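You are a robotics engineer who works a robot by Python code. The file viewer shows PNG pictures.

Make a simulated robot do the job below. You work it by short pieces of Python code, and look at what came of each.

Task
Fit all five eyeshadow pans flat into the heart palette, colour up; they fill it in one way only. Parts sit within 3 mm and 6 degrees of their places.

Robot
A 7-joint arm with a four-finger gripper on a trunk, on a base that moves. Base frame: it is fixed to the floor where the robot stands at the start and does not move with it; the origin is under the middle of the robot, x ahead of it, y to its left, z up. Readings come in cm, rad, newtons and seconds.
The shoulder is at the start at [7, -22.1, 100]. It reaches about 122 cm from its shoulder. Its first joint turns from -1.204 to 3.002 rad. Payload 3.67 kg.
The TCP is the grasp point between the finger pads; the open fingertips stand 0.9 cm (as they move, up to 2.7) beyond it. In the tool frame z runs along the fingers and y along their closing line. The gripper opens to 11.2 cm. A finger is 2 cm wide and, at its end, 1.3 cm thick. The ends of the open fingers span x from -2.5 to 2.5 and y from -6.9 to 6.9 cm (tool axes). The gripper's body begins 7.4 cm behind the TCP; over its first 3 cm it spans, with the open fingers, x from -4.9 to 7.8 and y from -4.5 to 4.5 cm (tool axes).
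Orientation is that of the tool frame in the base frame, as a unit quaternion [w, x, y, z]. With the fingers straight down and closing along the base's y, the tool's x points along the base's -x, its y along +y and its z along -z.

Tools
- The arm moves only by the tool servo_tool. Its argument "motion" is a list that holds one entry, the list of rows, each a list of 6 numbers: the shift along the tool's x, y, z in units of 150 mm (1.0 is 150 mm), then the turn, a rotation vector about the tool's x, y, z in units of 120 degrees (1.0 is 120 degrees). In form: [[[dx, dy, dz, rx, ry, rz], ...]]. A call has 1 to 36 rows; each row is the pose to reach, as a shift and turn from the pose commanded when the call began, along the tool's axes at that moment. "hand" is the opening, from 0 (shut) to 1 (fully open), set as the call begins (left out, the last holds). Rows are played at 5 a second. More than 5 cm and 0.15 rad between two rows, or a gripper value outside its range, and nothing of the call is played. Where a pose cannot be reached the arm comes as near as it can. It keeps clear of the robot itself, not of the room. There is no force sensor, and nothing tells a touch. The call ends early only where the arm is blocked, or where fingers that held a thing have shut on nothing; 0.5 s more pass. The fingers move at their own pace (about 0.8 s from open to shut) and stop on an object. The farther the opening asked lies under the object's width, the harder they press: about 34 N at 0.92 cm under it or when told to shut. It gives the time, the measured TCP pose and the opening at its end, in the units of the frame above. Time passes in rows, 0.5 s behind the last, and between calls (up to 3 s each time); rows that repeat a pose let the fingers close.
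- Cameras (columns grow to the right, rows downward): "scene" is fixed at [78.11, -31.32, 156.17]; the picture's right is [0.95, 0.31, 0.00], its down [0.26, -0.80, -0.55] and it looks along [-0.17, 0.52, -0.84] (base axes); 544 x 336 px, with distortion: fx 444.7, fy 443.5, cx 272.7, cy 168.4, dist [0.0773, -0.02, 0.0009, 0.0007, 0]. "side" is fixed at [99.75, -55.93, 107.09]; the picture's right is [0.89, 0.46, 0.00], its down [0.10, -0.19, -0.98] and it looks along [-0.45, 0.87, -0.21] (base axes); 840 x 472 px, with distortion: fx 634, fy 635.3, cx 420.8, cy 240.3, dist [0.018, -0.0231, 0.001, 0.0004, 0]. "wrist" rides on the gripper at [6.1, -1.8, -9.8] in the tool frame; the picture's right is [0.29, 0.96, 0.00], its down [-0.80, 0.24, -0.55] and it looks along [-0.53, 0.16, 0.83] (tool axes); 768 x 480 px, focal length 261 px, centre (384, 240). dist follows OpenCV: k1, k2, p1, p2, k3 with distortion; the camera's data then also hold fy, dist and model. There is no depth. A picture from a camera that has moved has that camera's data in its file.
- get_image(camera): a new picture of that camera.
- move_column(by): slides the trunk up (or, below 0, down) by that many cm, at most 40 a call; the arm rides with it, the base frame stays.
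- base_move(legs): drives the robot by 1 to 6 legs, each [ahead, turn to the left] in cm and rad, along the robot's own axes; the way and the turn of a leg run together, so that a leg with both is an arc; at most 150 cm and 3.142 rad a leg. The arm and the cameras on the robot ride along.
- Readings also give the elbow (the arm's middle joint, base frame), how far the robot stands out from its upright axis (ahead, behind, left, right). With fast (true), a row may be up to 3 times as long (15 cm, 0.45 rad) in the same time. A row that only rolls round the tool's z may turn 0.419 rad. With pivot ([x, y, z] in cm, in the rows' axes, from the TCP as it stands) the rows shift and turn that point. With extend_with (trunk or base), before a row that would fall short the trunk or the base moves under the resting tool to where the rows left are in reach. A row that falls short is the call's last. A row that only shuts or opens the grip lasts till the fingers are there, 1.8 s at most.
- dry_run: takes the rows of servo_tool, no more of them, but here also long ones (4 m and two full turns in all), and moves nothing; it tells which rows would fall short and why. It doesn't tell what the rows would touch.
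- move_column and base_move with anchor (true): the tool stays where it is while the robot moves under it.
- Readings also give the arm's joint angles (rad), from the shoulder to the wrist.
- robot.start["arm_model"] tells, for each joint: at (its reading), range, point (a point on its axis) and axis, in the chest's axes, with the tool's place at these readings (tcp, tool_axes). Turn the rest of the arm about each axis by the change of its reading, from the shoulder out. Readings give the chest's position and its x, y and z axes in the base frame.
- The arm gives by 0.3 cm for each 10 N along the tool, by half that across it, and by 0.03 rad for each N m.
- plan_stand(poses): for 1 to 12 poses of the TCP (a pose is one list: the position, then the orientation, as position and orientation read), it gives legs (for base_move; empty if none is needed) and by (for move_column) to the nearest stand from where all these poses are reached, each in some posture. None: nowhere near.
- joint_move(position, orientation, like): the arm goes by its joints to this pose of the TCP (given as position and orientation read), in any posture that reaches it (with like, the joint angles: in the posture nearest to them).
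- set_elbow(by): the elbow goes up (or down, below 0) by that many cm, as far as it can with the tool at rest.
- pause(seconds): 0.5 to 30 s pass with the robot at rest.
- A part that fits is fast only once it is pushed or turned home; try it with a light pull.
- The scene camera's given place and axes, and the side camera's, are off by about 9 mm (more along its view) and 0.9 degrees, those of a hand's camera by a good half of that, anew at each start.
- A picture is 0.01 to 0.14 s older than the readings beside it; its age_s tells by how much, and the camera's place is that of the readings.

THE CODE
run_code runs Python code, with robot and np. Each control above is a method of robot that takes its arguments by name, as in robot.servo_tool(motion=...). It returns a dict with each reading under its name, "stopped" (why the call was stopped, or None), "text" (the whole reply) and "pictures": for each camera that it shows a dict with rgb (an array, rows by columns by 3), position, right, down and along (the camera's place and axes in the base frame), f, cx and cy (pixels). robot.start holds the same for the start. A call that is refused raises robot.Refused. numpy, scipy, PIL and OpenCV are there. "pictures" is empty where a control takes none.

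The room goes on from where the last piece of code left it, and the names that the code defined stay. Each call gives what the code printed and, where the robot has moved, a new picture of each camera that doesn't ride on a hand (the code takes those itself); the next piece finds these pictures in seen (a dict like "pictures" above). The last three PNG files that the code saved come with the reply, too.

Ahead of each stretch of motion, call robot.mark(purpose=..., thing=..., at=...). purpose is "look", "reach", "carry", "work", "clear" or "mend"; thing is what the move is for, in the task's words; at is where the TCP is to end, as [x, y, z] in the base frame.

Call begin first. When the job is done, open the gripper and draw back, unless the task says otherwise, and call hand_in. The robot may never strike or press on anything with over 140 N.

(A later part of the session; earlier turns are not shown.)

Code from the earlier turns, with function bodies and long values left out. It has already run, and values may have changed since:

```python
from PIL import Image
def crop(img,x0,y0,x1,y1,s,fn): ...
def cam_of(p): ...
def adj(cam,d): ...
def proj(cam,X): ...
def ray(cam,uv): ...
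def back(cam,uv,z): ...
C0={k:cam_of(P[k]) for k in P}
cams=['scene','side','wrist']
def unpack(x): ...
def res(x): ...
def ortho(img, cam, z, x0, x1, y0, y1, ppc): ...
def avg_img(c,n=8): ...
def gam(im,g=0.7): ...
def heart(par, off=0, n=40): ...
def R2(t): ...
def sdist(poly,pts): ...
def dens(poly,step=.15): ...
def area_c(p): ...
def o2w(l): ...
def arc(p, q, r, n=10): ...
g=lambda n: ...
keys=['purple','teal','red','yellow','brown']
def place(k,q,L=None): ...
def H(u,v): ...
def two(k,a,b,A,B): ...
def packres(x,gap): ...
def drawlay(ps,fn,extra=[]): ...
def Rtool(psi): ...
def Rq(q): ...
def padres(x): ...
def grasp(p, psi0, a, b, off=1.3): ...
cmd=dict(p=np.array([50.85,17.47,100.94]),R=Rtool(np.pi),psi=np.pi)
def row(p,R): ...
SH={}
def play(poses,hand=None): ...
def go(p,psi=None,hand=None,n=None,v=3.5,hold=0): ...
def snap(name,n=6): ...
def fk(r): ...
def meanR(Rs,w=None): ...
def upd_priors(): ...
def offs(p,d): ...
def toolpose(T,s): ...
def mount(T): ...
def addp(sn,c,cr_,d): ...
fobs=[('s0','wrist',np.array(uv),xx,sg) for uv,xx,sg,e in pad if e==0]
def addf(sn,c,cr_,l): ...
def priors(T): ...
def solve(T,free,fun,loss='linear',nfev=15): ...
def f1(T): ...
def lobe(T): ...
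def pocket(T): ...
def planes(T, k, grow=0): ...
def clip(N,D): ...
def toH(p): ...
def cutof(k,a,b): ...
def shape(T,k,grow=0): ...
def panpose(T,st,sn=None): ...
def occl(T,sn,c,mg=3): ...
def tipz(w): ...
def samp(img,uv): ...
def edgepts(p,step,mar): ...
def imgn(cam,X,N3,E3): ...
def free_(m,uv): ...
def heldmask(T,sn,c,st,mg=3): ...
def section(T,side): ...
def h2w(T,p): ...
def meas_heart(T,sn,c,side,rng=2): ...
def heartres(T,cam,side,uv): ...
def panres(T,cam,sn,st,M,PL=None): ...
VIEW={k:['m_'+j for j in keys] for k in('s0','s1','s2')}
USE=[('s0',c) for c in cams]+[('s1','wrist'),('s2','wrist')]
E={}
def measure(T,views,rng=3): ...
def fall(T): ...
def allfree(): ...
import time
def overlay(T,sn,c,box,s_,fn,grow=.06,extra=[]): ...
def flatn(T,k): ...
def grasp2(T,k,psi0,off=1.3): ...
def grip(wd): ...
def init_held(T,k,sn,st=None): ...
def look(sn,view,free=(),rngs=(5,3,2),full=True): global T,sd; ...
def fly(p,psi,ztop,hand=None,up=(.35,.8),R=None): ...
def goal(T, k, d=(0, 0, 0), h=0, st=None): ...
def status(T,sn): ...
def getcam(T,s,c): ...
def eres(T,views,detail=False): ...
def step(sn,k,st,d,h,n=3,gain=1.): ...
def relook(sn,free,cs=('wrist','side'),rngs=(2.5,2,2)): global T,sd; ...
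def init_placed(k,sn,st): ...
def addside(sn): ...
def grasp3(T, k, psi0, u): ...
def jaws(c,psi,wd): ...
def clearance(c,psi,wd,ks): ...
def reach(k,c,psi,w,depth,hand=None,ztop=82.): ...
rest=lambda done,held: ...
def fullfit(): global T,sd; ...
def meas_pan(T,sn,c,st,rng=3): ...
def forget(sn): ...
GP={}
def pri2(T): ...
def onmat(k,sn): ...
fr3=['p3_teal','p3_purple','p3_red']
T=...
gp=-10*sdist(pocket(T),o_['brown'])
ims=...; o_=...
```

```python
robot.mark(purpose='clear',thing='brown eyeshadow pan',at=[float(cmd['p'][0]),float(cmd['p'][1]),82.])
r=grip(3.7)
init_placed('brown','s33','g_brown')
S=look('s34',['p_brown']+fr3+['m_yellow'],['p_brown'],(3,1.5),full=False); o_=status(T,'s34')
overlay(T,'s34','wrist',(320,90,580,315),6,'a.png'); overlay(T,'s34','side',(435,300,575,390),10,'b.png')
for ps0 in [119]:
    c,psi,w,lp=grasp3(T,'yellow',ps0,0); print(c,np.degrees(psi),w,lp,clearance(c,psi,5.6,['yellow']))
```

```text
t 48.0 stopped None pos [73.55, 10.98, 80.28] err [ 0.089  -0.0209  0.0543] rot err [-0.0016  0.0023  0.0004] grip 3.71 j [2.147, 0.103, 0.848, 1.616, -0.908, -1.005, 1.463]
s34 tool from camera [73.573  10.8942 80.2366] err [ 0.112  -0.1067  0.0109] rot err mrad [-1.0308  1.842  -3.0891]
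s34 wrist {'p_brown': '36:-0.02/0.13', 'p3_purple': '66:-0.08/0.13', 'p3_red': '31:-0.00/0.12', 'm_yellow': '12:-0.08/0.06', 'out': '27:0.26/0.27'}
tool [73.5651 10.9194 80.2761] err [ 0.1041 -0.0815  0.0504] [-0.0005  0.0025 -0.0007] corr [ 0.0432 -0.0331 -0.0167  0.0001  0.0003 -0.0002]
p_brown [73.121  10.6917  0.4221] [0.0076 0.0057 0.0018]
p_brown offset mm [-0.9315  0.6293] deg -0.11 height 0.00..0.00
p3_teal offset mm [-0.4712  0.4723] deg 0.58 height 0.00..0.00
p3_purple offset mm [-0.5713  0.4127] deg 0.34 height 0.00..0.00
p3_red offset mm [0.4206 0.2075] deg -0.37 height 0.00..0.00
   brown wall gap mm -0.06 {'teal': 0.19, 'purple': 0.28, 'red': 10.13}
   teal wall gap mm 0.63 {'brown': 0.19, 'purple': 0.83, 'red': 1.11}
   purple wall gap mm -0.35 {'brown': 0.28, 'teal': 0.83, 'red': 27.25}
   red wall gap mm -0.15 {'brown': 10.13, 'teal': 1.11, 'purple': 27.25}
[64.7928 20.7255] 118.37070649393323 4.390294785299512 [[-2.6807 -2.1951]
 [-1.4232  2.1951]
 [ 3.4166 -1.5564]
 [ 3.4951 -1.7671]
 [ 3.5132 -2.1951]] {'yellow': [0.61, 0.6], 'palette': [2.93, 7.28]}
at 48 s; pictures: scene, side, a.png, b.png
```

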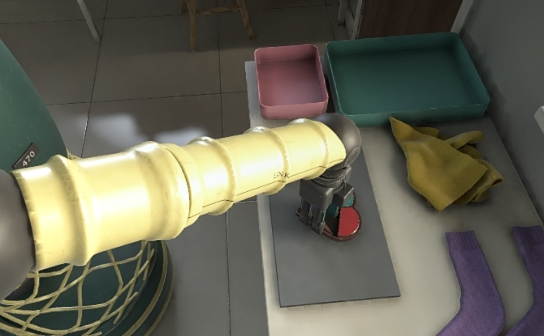

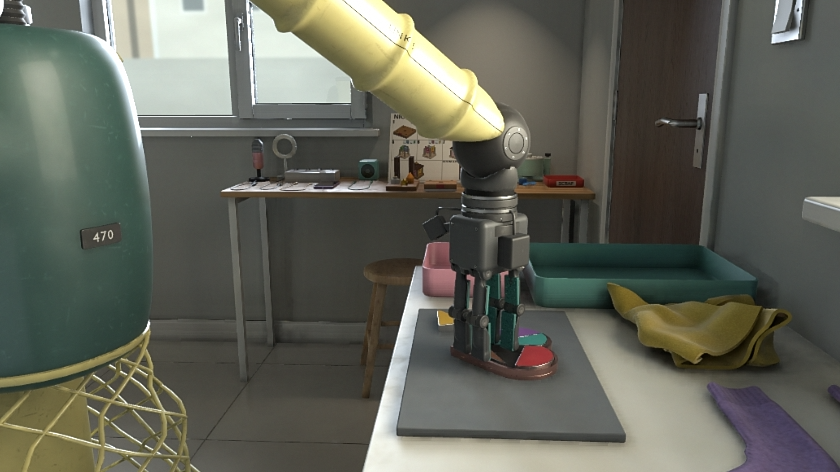

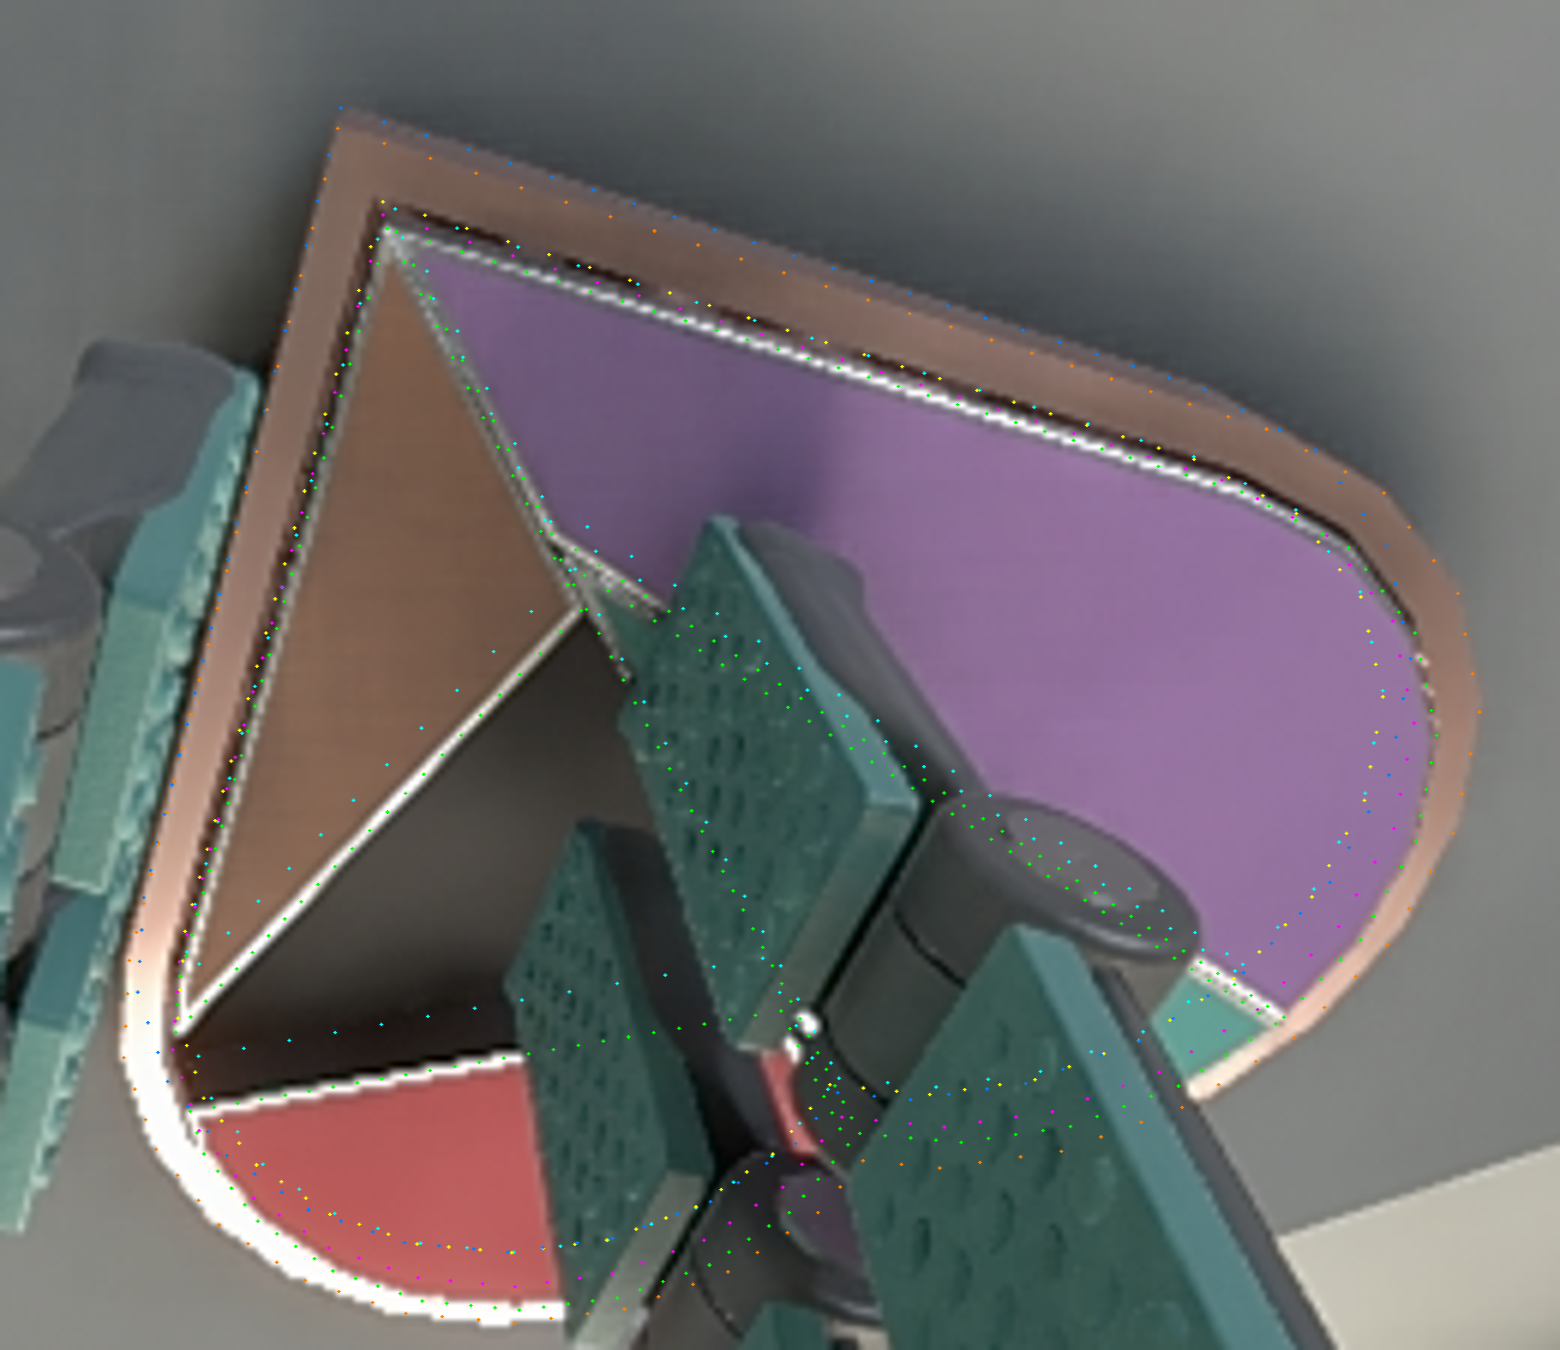

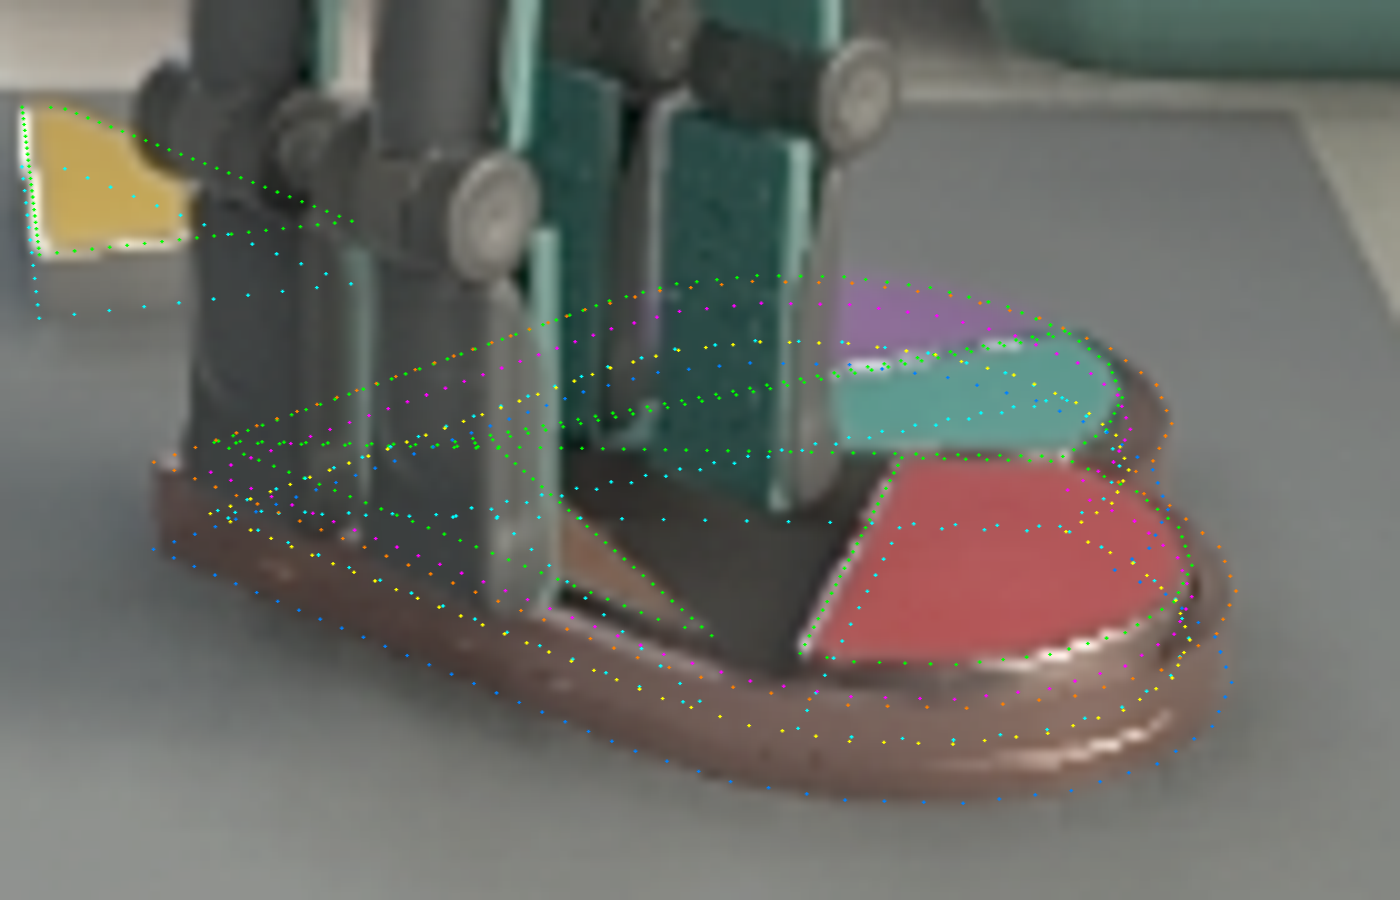

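```python
c,psi,w,lp=grasp3(T,'yellow',119,-.15)
d=robot.dry_run(motion=[[row(cmd['p']+[0,0,2],cmd['R']),row([*c,82],Rtool(psi)),row([*c,79.2],Rtool(psi))]])['text']; print(d)
assert 'every row' in d
r=reach('yellow',c,psi,w,.38,hand=5.6/11.2)
S=look('s35',VIEW['s34'],[],(4,2),full=False)
init_held(T,'yellow','s35'); dep=tipz(w)-.015-T['g_yellow'][2]; print('depth',dep,T['g_yellow'])
pa,Ra=toolpose(T,'s35'); print(c-pa[:2],(psi-np.arctan2(Ra[1,0],Ra[0,0])+1)%(2*np.pi)-1,w)
overlay(T,'s35','wrist',(250,70,600,380),4,'a.png'); overlay(T,'s35','side',(435,300,575,390),10,'b.png')
```

```text
every row is in reach
t 50.5 stopped None pos [64.83, 20.53, 79.3] err [-0.034  -0.0635  0.0994] rot err [ 0.0045 -0.0003  0.0006] grip 5.65 j [2.276, -0.124, 0.791, 1.689, -0.705, -0.841, 2.236]
s35 tool from camera [64.7571 20.5055 79.1361] err [-0.1069 -0.0881 -0.0646] rot err mrad [ 2.2258 -1.806  -2.2762]
s35 wrist {'p_brown': '14:0.17/0.11', 'p3_teal': '29:-0.17/0.19', 'p3_purple': '54:0.05/0.15', 'm_yellow': '69:0.09/0.12', 'out': '7:0.30/0.17'}
tool [64.9653 20.5439 79.1568] err [ 0.1013 -0.0496 -0.0438] [-0.     -0.0026 -0.0012] corr [ 0.1544 -0.025  -0.0624 -0.0036 -0.0021 -0.002 ]
depth 0.42570174526348437 [ 0.2437 -0.7011  2.216   1.8509  0.      0.    ]
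[-0.1013  0.0496] 0.0011556418687828085 4.390294785299512
at 50 s; pictures: scene, side, a.png, b.png
```

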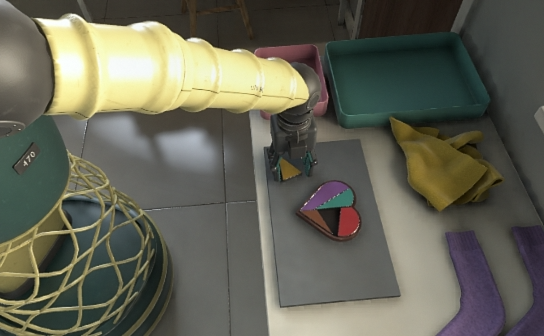

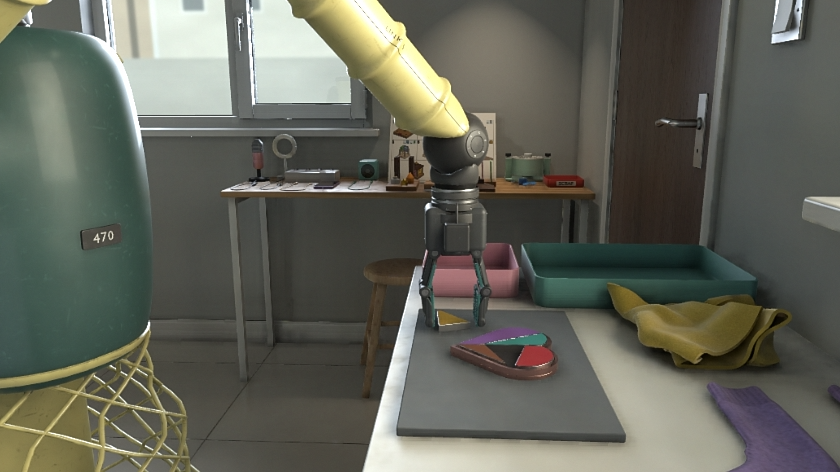

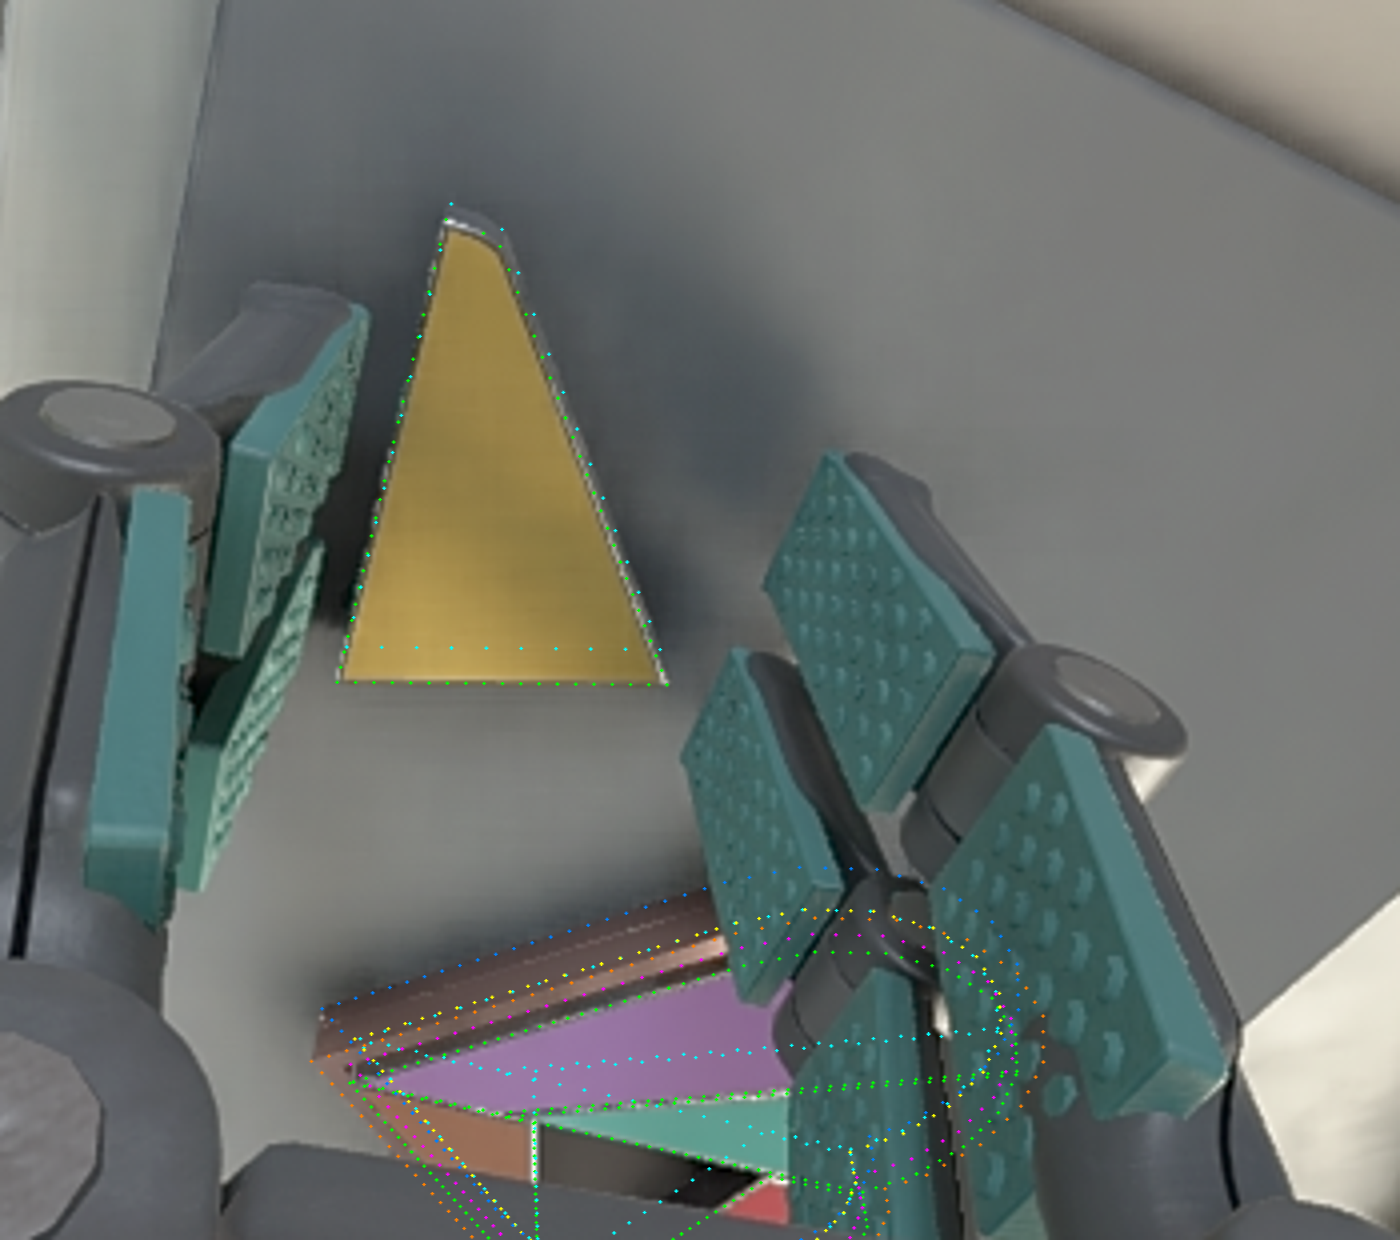

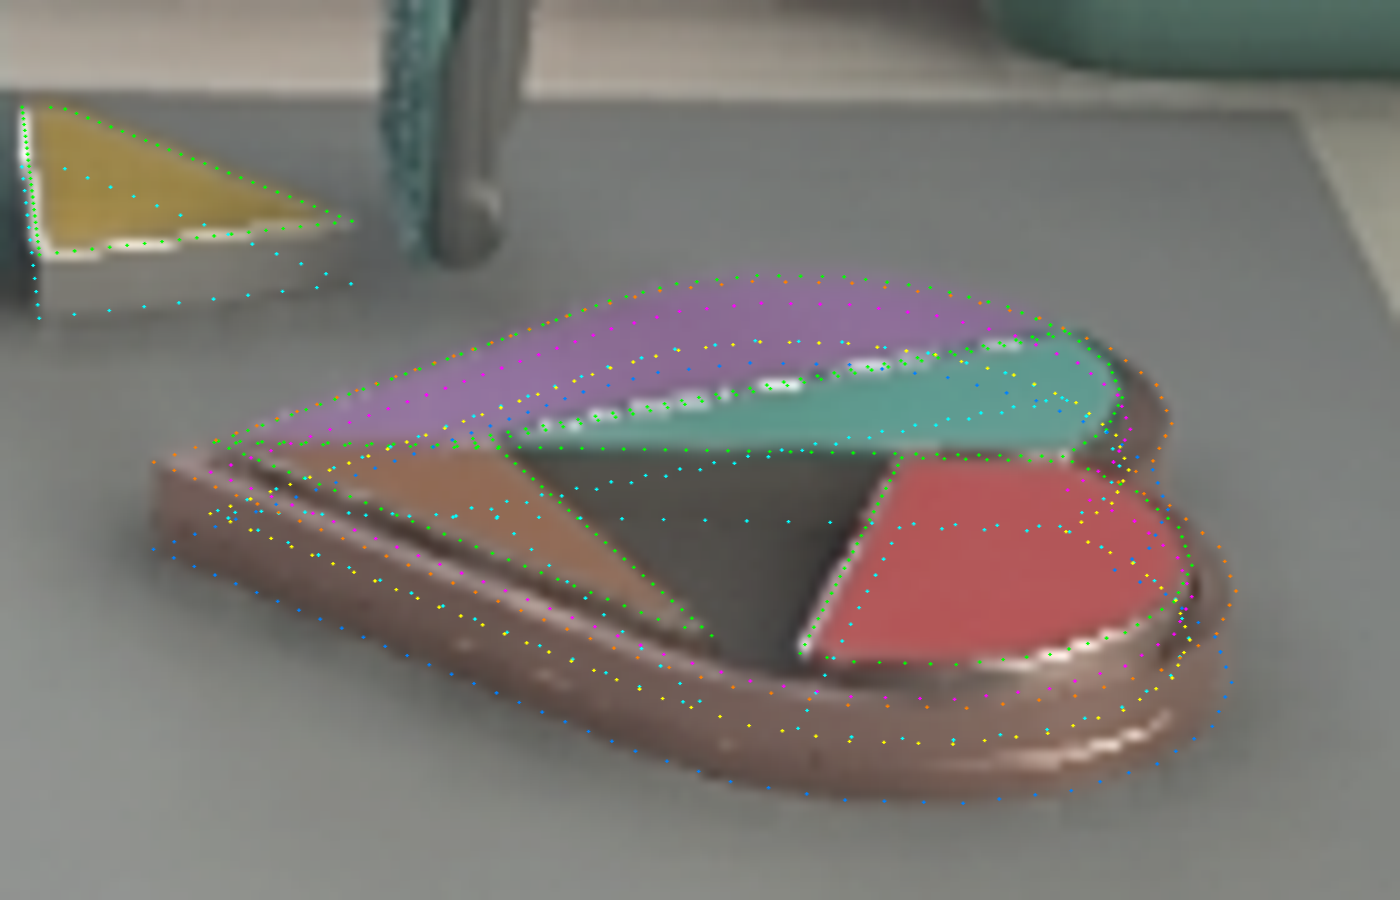

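```python
gi=T.pop('g_yellow'); T['cb']=np.array([.1]); T['fk']=np.zeros(2)
def section(T,side):
    zf,zr,W,ci,co=T['hz']; z0=T['z'][0]; cb=T['cb'][0]
    return [(0,z0+zf),(0,z0+zr-ci),(ci,z0+zr)] if side=='in' else [(W,z0+cb),(W-cb,z0),(W,z0+zr-co),(W-co,z0+zr)]
def getcam(T,s,c):
    if c!='wrist': m=adj(C0[c],T[c])
    else:
        p,R=toolpose(T,s); m=mount(T); m['c']=p+R@m['c']; m['R']=R@m['R']; m['fx']=m['fy']=m['fx']*(1+T['fk'][0]); m['dist']=np.array([T['fk'][1],0,0,0,0])
    d=T['pp'][cams.index(c)]; m['cx']=m['cx']+d[0]; m['cy']=m['cy']+d[1]; return m
def pall(T):
    sg=np.array([.5,.5,.8,.009,.009,.009]); r=[T['scene']/sg,T['side']/sg,T['he']/sg/.55,(T['fing_s0']-[5.6,.9])/[.05,.05],(T['fx']-[2.48,.52])/.04,(T['cb']-.1)/.1,T['fk']/.002]
    r+=[T['tool_'+k]/[.045,.045,.045,.0015,.0015,.0015] for k in SH]
    for sn,c,uv,xx,sg in fobs:
        p,R=toolpose(T,sn); f=T['fing_'+sn]; X_=np.sign(xx)*T['fx'][0 if abs(xx)>1 else 1]
        r.append((proj(getcam(T,sn,c),p+R@[X_,sg*f[0],f[1]])-uv)/(.7 if c=='wrist' else .5))
    return np.concatenate(r+pri2(T))
def lm(T,iters=4):
    free=allfree(); cat=lambda l:np.concatenate(l+[np.zeros(0)])
    blocks=lambda U:[pall(U)]+[cat(eres(U,[v])) for v in USE]
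    cost=lambda r:np.log1p((r/1.5)**2).sum(); lam=1e-6
    for it in range(iters):
        B=blocks(T); ix=np.r_[0,np.cumsum([len(b) for b in B])]; r0=np.concatenate(B); cols=[]
        for k in free:
            if k.startswith('tool_'): dep=[i for i,v in enumerate(USE) if v[0]==k[5:]]
            elif k.split('_')[-1] in keys: dep=[i for i,v in enumerate(USE) if k in E[v]]
            elif k.startswith(('pt_','fing','fx')): dep=[]
            else: dep=range(len(USE))
            for j in range(T[k].size):
                U=dict(T); U[k]=T[k].copy(); U[k].flat[j]+=1e-5; cj=np.zeros(len(r0)); cj[:ix[1]]=pall(U)-B[0]
                for i in dep: cj[ix[i+1]:ix[i+2]]=cat(eres(U,[USE[i]]))-B[i+1]
                cols.append(cj/1e-5)
        J=np.array(cols).T; W=1/(1+(r0/1.5)**2); A=J.T@(J*W[:,None]); g_=J.T@(W*r0)
        for tr in range(8):
            dx=-np.linalg.solve(A+lam*np.diag(np.diag(A))+1e-3*np.eye(len(A)),g_); U=dict(T); a=0
            for k in free: U[k]=T[k]+dx[a:a+T[k].size].reshape(T[k].shape); a+=T[k].size
            c1=cost(np.concatenate(blocks(U)))
            if c1<cost(r0): T=U; lam/=5; break
            lam*=10
        print(it,cost(r0),c1,lam)
    return T
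t0=time.time(); Tb=dict(T); T['hz']=T['hz'].copy(); T['hz'][4]=.03
measure(T,[('s35','side')],1.5); addside('s35')
T=lm(T,4); print(time.time()-t0)
for k in ['he','z','zin','hs','hpose','gap','hz','cb','fk','pp','pb','bias','cuts','tool_s35','tool_s25']: print(k,T[k].ravel())
status(T,'s24'); status(T,'s35'); eres(T,USE[-3:],True)
init_held(T,'yellow','s35'); print('depth',tipz(w)-.015-T['g_yellow'][2],T['g_yellow']); gi=T.pop('g_yellow')
```

```text
0 1498.2973516855104 1461.6708131461096 0.0002
1 1461.6708131461096 987.8795849700302 4e-05
2 987.8795849700302 976.482557679801 8.000000000000001e-06
3 976.482557679801 975.3222239374616 1.6000000000000004e-06
20.515419721603394
he [-0.1328 -0.0747  0.2152 -0.0034  0.0033  0.0041]
z [75.8834 76.8719]
zin [0.4978]
hs [7.8746 2.6169 3.7137 2.3628]
hpose [69.5221 11.1029  0.4232]
gap [0.1229 0.1121]
hz [ 0.5157  1.1835  0.4884  0.1178 -0.0005]
cb [0.0523]
fk [-0.0002 -0.0005]
pp [ 0.0334 -0.0063 -0.0476 -0.066   0.2598 -0.2765]
pb [ 0.0907 -0.2434  0.1703  0.042  -0.142   0.2894 -0.0453 -0.0332  0.4327]
bias [0.3127]
cuts [ 2.854  -1.0892  3.6717  0.3795  8.3599 -0.2787]
tool_s35 [ 0.1336  0.0048 -0.0704 -0.0069 -0.0034 -0.0009]
tool_s25 [-0.0988  0.0616  0.0367 -0.0004 -0.0008 -0.0004]
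p_teal offset mm [-0.1677  0.6638] deg 0.45 height 0.00..0.00
p2_purple offset mm [-0.1754  0.12  ] deg 0.30 height 0.00..0.00
p2_red offset mm [ 0.4294 -0.0517] deg -0.31 height 0.00..0.00
   teal wall gap mm 0.37 {'purple': 0.34, 'red': 1.51}
   purple wall gap mm 0.24 {'teal': 0.34, 'red': 26.96}
   red wall gap mm 0.04 {'teal': 1.51, 'purple': 26.96}
p_brown offset mm [-0.8046  0.5635] deg 0.03 height 0.00..0.00
p3_teal offset mm [-0.484   0.4173] deg 0.43 height 0.00..0.00
p3_purple offset mm [-0.5496  0.2649] deg 0.35 height 0.00..0.00
p3_red offset mm [0.4164 0.1116] deg -0.23 height 0.00..0.00
   brown wall gap mm 0.16 {'teal': 0.28, 'purple': 0.21, 'red': 9.99}
   teal wall gap mm 0.77 {'brown': 0.28, 'purple': 0.78, 'red': 1.12}
   purple wall gap mm -0.12 {'brown': 0.21, 'teal': 0.78, 'red': 27.11}
   red wall gap mm 0.04 {'brown': 9.99, 'teal': 1.12, 'purple': 27.11}
s34 wrist {'p_brown': '36:-0.03/0.14', 'p3_purple': '66:-0.06/0.14', 'p3_red': '31:-0.07/0.11', 'm_yellow': '12:-0.00/0.04', 'out': '27:0.12/0.24'}
s35 wrist {'p_brown': '14:0.13/0.11', 'p3_teal': '29:-0.10/0.15', 'p3_purple': '54:0.06/0.12', 'm_yellow': '69:0.04/0.11', 'out': '7:0.22/0.15'}
s35 side {'p_brown': '32:0.26/0.29', 'p3_teal': '69:-0.14/0.25', 'p3_purple': '92:-0.10/0.19', 'p3_red': '53:0.03/0.14'}
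depth 0.3670702304827449 [ 0.2332 -0.6764  2.2746  1.8493  0.      0.    ]
at 50 s; pictures: none, as the robot has not moved
```

```python
print(T['fing_s0'],T['fing_s2'],[ (sn,round(toolpose(T,sn)[0][2],3)) for sn in ['s21','s22','s23','s24','s31','s33']])
r=grip(w-.6)
T['g_yellow']=gi.copy(); fr4=['p4_brown','p4_teal','p4_purple','p4_red']
for a,b in zip(['p_brown']+fr3,fr4): T[b]=T[a].copy()
VIEW['s35']=fr4+['m_yellow']; measure(T,[('s35','wrist'),('s35','side')],1.5); addside('s35')
S=look('s36',['g_yellow']+fr4,['g_yellow'],(4,2,2),full=False); onmat('yellow','s36')
overlay(T,'s36','wrist',(280,100,500,320),6,'a.png')
```

```text
[5.628  0.9303] [2.6269 2.6199] [('s21', np.float64(80.233)), ('s22', np.float64(80.229)), ('s23', np.float64(80.23)), ('s24', np.float64(80.191)), ('s31', np.float64(80.267)), ('s33', np.float64(80.31))]
t 51.2 stopped None pos [64.86, 20.5, 79.35] err [-0.004  -0.0935  0.1494] rot err [ 0.0045 -0.0003  0.0006] grip 4.39 j [2.276, -0.122, 0.791, 1.688, -0.703, -0.843, 2.234]
s36 tool from camera [64.9516 20.5284 79.2314] err [ 0.0875 -0.0651  0.0307] rot err mrad [ 1.4203 -2.1804 -2.0971]
s36 wrist {'g_yellow': '47:0.03/0.13', 'p4_brown': '15:0.12/0.15', 'p4_teal': '21:-0.12/0.14', 'p4_purple': '46:0.07/0.12', 'out': '5:0.29/0.22'}
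tool [64.9278 20.5436 79.3061] err [ 0.0638 -0.05    0.1054] [ 0.0033 -0.0002  0.0005] corr [ 0.0222  0.001   0.01   -0.0004 -0.0003  0.0003]
g_yellow [ 0.2703 -0.6148  2.2849  1.8476  0.0028  0.011 ] [0.0179 0.0084 0.0506 0.0022 0.0075 0.0115]
s36 wrist {'m2_yellow': '48:0.08/0.18', 'p4_brown': '15:0.19/0.14', 'p4_teal': '24:-0.06/0.16', 'p4_purple': '48:0.08/0.16', 'out': '5:0.06/0.19'}
m2_yellow [64.3457 20.4221 -2.3678] [0.0133 0.0188 0.0019]
[ 0.2334 -0.5958  2.3762  1.849   0.0018 -0.0022]
at 51 s; pictures: scene, side, a.png
```

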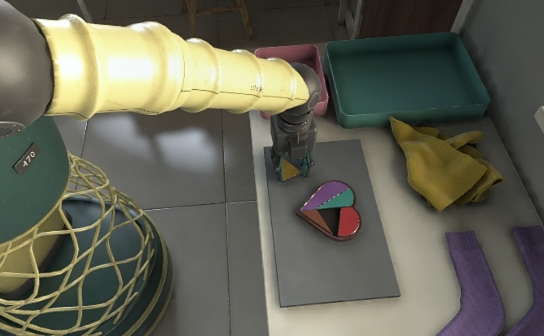

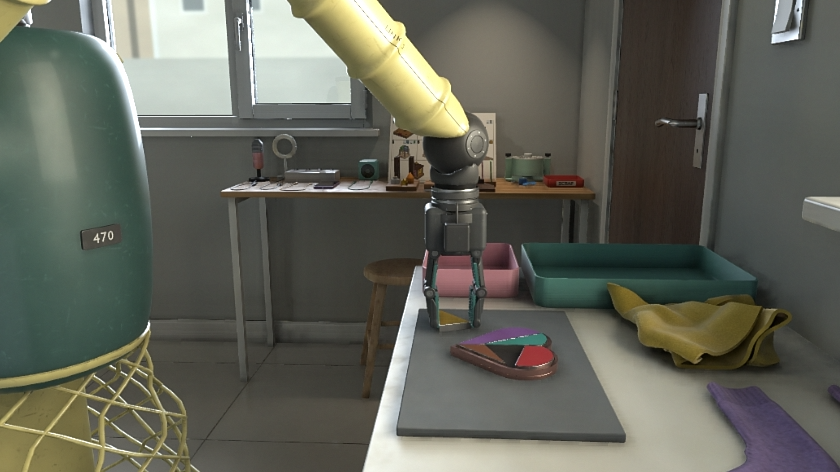

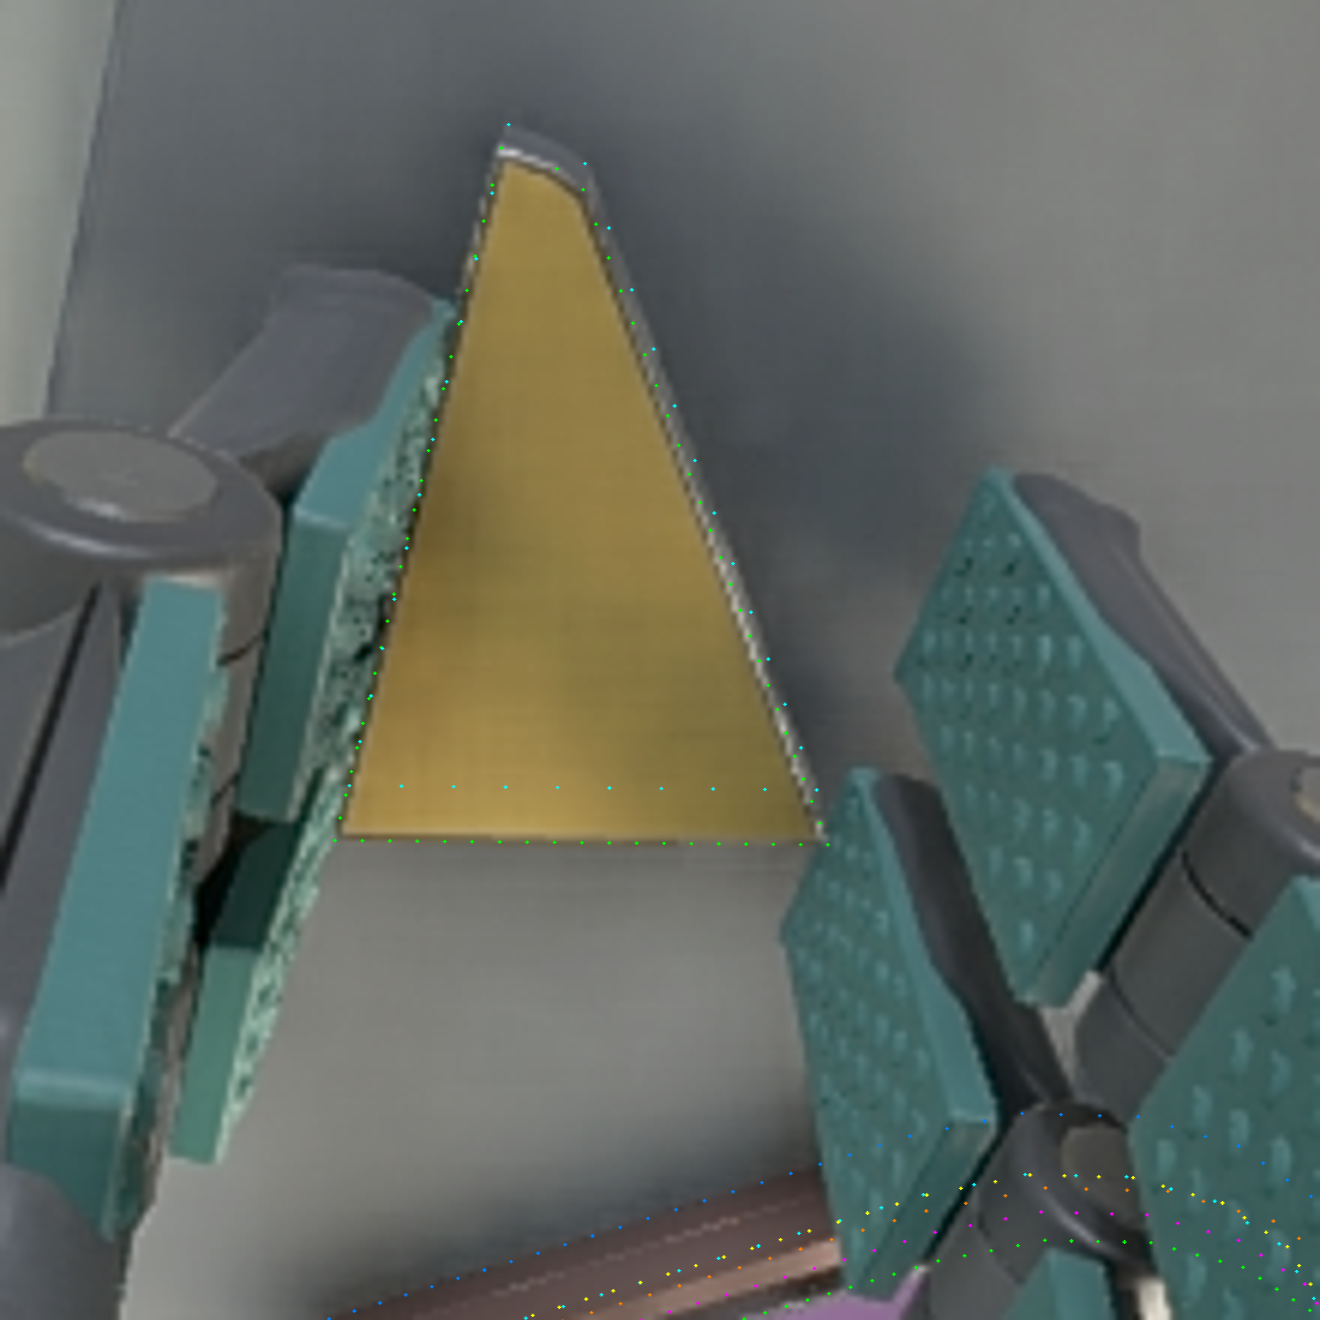

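```python
T['g_yellow']=np.array([.255,-.607,2.32,1.848,.002,.003]); GP['g_yellow']=(T['g_yellow'][2:].copy(),np.array([.06,.005,.008,.008]))
p,psi,_,_=goal(T,'yellow',np.array([0,.02,0]),1.35); print(p,np.degrees(psi))
pe=goal(T,'yellow',np.zeros(3),.45)[0]
robot.mark(purpose='carry',thing='yellow eyeshadow pan',at=[float(v) for v in pe])
r=fly(p,psi,82.4)
```

```text
[75.2858 11.7695 81.0397] 278.3668013322815
t 56.5 stopped None pos [75.39, 11.89, 81.12] err [0.1042 0.1205 0.0803] rot err [0.0028 0.0002 0.0012] grip 4.43 j [1.927, 0.22, 1.157, 1.559, -1.203, -1.258, -0.511]
at 56 s; pictures: scene, side
```

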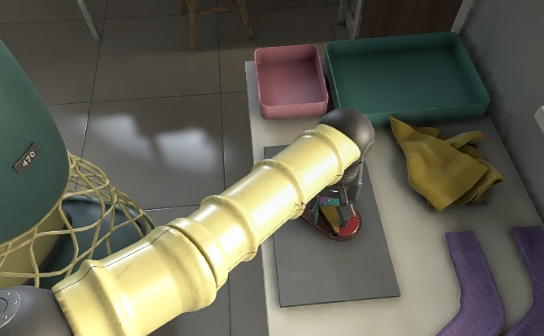

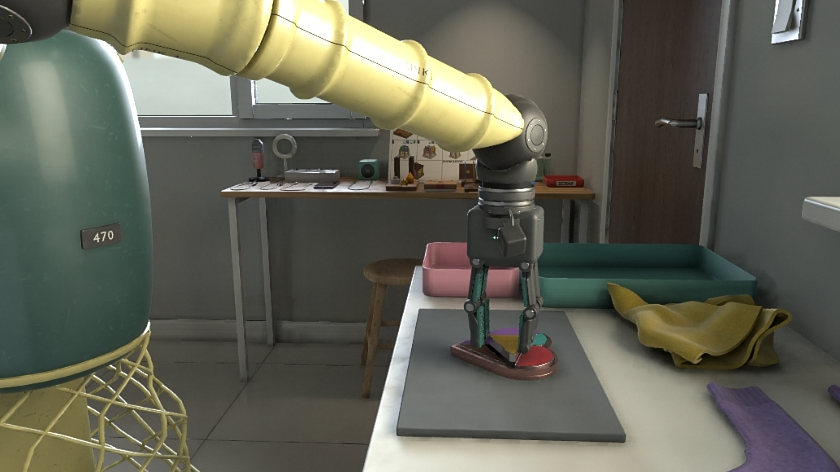

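```python
S=look('s37',['g_yellow']+fr4,['g_yellow'],(3,2),full=False); relook('s37',['g_yellow'],rngs=(1.5,1.5)); addside('s37')
T=lm(T,2); eres(T,USE[-2:],True); o_=status(T,'s37'); print(T['g_yellow'],T['tool_s37'])
overlay(T,'s37','wrist',(220,70,600,380),4,'a.png'); overlay(T,'s37','side',(435,300,575,390),10,'b.png')
```

```text
s37 tool from camera [75.3453 11.6576 81.0556] err [ 0.0594 -0.1119  0.0159] rot err mrad [ 5.9231 -2.3422 -0.0525]
s37 wrist {'g_yellow': '47:0.02/0.15', 'p4_brown': '10:-0.27/0.22', 'p4_teal': '21:0.35/0.15', 'p4_purple': '43:0.12/0.15', 'p4_red': '23:0.27/0.20', 'out': '23:-0.22/0.61'}
tool [75.3525 11.7909 81.0817] err [0.0667 0.0214 0.042 ] [ 0.0021 -0.0028  0.0045] corr [-0.0408 -0.0105 -0.0264 -0.0019 -0.0006  0.0023]
g_yellow [ 0.2648 -0.6226  2.3544  1.846   0.0031  0.0104] [0.014  0.0075 0.0342 0.0018 0.0057 0.0079]
s37 wrist {'g_yellow': '47:0.05/0.15', 'p4_brown': '9:-0.29/0.27', 'p4_teal': '21:0.33/0.14', 'p4_purple': '43:0.18/0.15', 'p4_red': '21:0.23/0.17', 'out': '21:-0.24/0.36'}
s37 side {'g_yellow': '37:-0.06/0.11', 'p4_teal': '18:-0.06/0.23', 'p4_purple': '17:-0.05/0.17', 'p4_red': '20:0.17/0.20', 'out': '34:-0.10/0.25'}
g_yellow [ 0.2541 -0.6168  2.3943  1.8473 -0.0042  0.002 ] [0.0082 0.0059 0.0134 0.0017 0.0051 0.0035]
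0 1082.923814414649 1017.2480143713551 2e-07
1 1017.2480143713551 1016.4803652727944 0.4
s37 wrist {'g_yellow': '47:0.04/0.14', 'p4_brown': '9:0.07/0.15', 'p4_teal': '21:0.06/0.08', 'p4_purple': '43:0.12/0.12', 'p4_red': '21:-0.02/0.09', 'out': '21:-0.22/0.35'}
s37 side {'g_yellow': '37:-0.03/0.10', 'p4_teal': '18:-0.05/0.19', 'p4_purple': '17:-0.02/0.16', 'p4_red': '20:0.20/0.17'}
g_yellow offset mm [1.0615 0.2644] deg 0.19 height 1.29..1.31
p4_brown offset mm [-0.6264  0.7939] deg 0.01 height -0.00..-0.00
p4_teal offset mm [-0.3804  0.6923] deg 0.64 height -0.00..-0.00
p4_purple offset mm [-0.5379  0.144 ] deg 0.35 height -0.00..-0.00
p4_red offset mm [ 0.4079 -0.0389] deg -0.31 height -0.00..-0.00
   yellow wall gap mm 1.16 {'brown': 2.12, 'teal': 0.82, 'purple': 5.31, 'red': 0.01}
   brown wall gap mm 0.12 {'yellow': 2.12, 'teal': 0.13, 'purple': -0.15, 'red': 9.93}
   teal wall gap mm 0.55 {'yellow': 0.82, 'brown': 0.13, 'purple': 0.35, 'red': 1.53}
   purple wall gap mm -0.02 {'yellow': 5.31, 'brown': -0.15, 'teal': 0.35, 'red': 27.13}
   red wall gap mm 0.06 {'yellow': 0.01, 'brown': 9.93, 'teal': 1.53, 'purple': 27.13}
[ 0.2493 -0.6146  2.4     1.847  -0.0038  0.0003] [-0.0256  0.006  -0.0325 -0.0026  0.0003  0.0022]
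at 56 s; pictures: a.png, b.png
```

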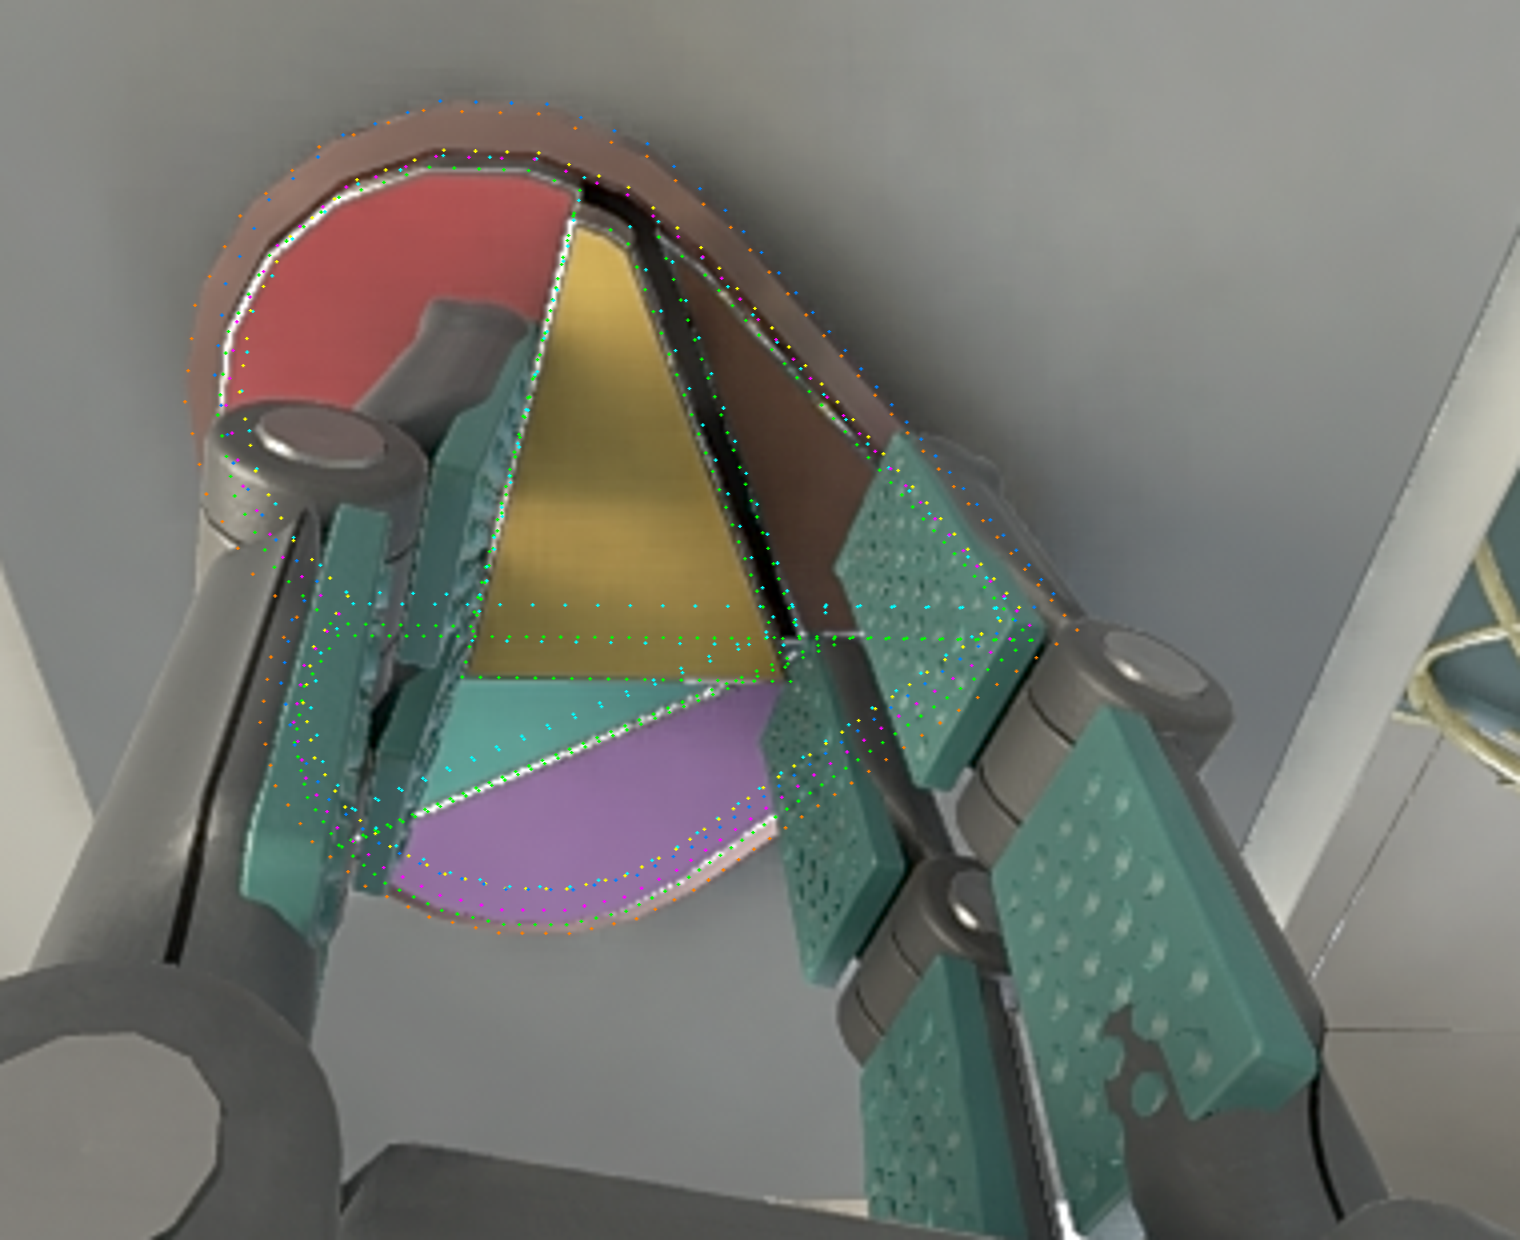

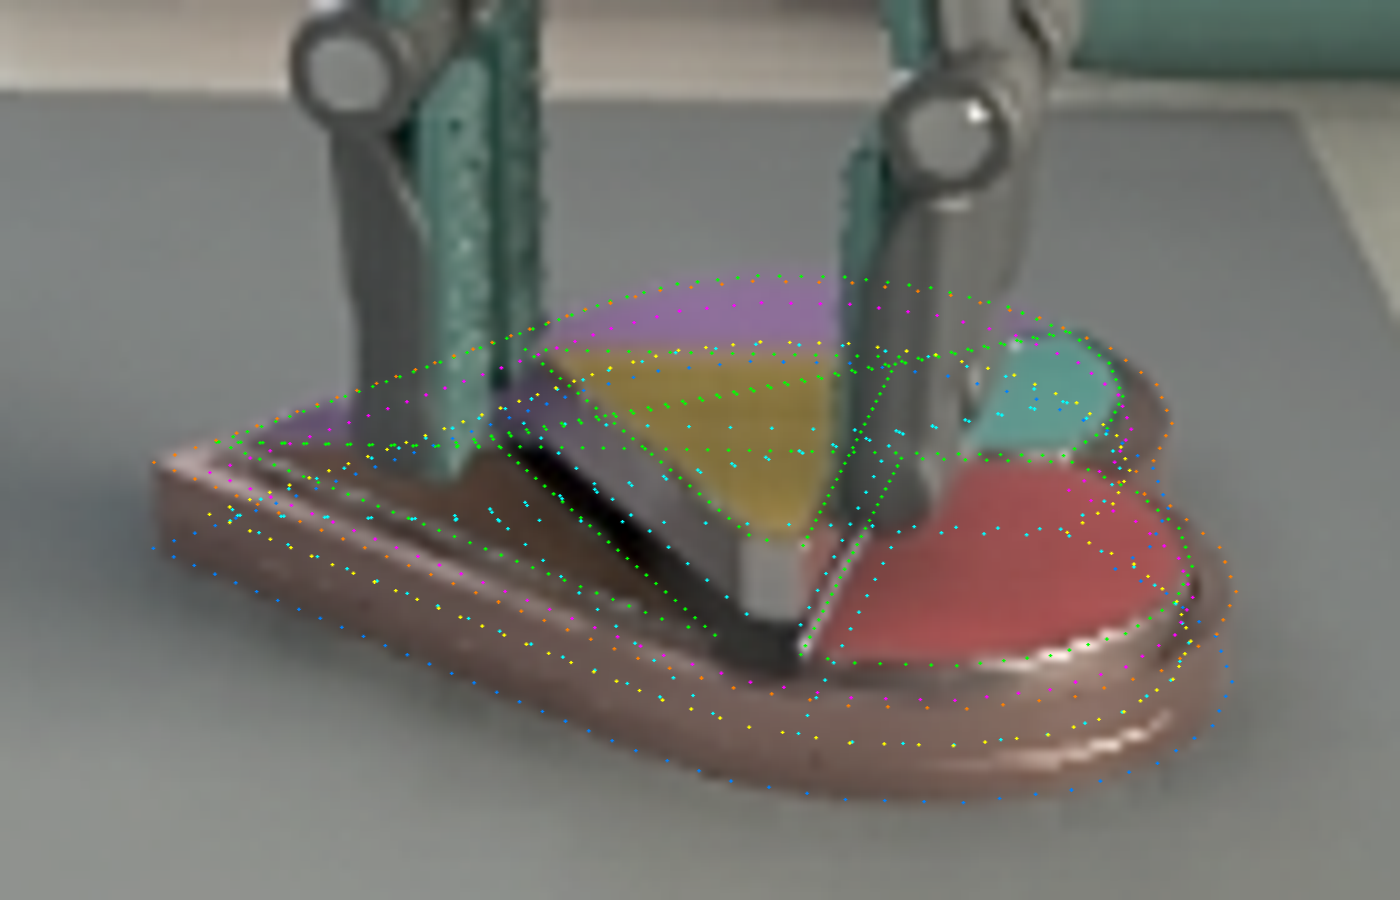

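```python
r=step('s37','yellow','g_yellow',(0.0,.005,0.0),1.1,n=2,gain=.8)
S=look('s38',VIEW['s37'],[],(3,1.5),full=False); o_=status(T,'s38')
overlay(T,'s38','wrist',(290,90,490,290),6,'a.png')
```

```text
move [-0.0707 -0.0551 -0.1927] -0.00239612616136764
t 56.9 stopped None pos [75.3, 11.84, 80.98] err [0.0849 0.1256 0.133 ] rot err [ 0.0043 -0.0011  0.0036] grip 4.43 j [1.927, 0.222, 1.155, 1.562, -1.204, -1.255, -0.508]
s38 tool from camera [75.2344 11.705  80.9475] err [ 0.0193 -0.0094  0.1005] rot err mrad [ 6.2194 -2.3035  0.6843]
s38 wrist {'g_yellow': '46:0.05/0.15', 'p4_brown': '7:-0.07/0.15', 'p4_teal': '21:0.13/0.08', 'p4_purple': '43:0.17/0.11', 'p4_red': '23:0.06/0.07', 'out': '22:-0.04/0.31'}
tool [75.2767 11.7137 80.9478] err [ 0.0616 -0.0007  0.1007] [ 0.0018 -0.003   0.0043] corr [-0.039  -0.0487 -0.0408 -0.003  -0.0002  0.0015]
g_yellow offset mm [-0.1353 -0.2293] deg 0.05 height 1.17..1.18
p4_brown offset mm [-0.6264  0.7939] deg 0.01 height -0.00..-0.00
p4_teal offset mm [-0.3804  0.6923] deg 0.64 height -0.00..-0.00
p4_purple offset mm [-0.5379  0.144 ] deg 0.35 height -0.00..-0.00
p4_red offset mm [ 0.4079 -0.0389] deg -0.31 height -0.00..-0.00
   yellow wall gap mm 0.29 {'brown': 0.9, 'teal': 1.24, 'purple': 5.17, 'red': 1.1}
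   brown wall gap mm 0.12 {'yellow': 0.9, 'teal': 0.13, 'purple': -0.15, 'red': 9.93}
   teal wall gap mm 0.55 {'yellow': 1.24, 'brown': 0.13, 'purple': 0.35, 'red': 1.53}
   purple wall gap mm -0.02 {'yellow': 5.17, 'brown': -0.15, 'teal': 0.35, 'red': 27.13}
   red wall gap mm 0.06 {'yellow': 1.1, 'brown': 9.93, 'teal': 1.53, 'purple': 27.13}
at 57 s; pictures: scene, side, a.png
```

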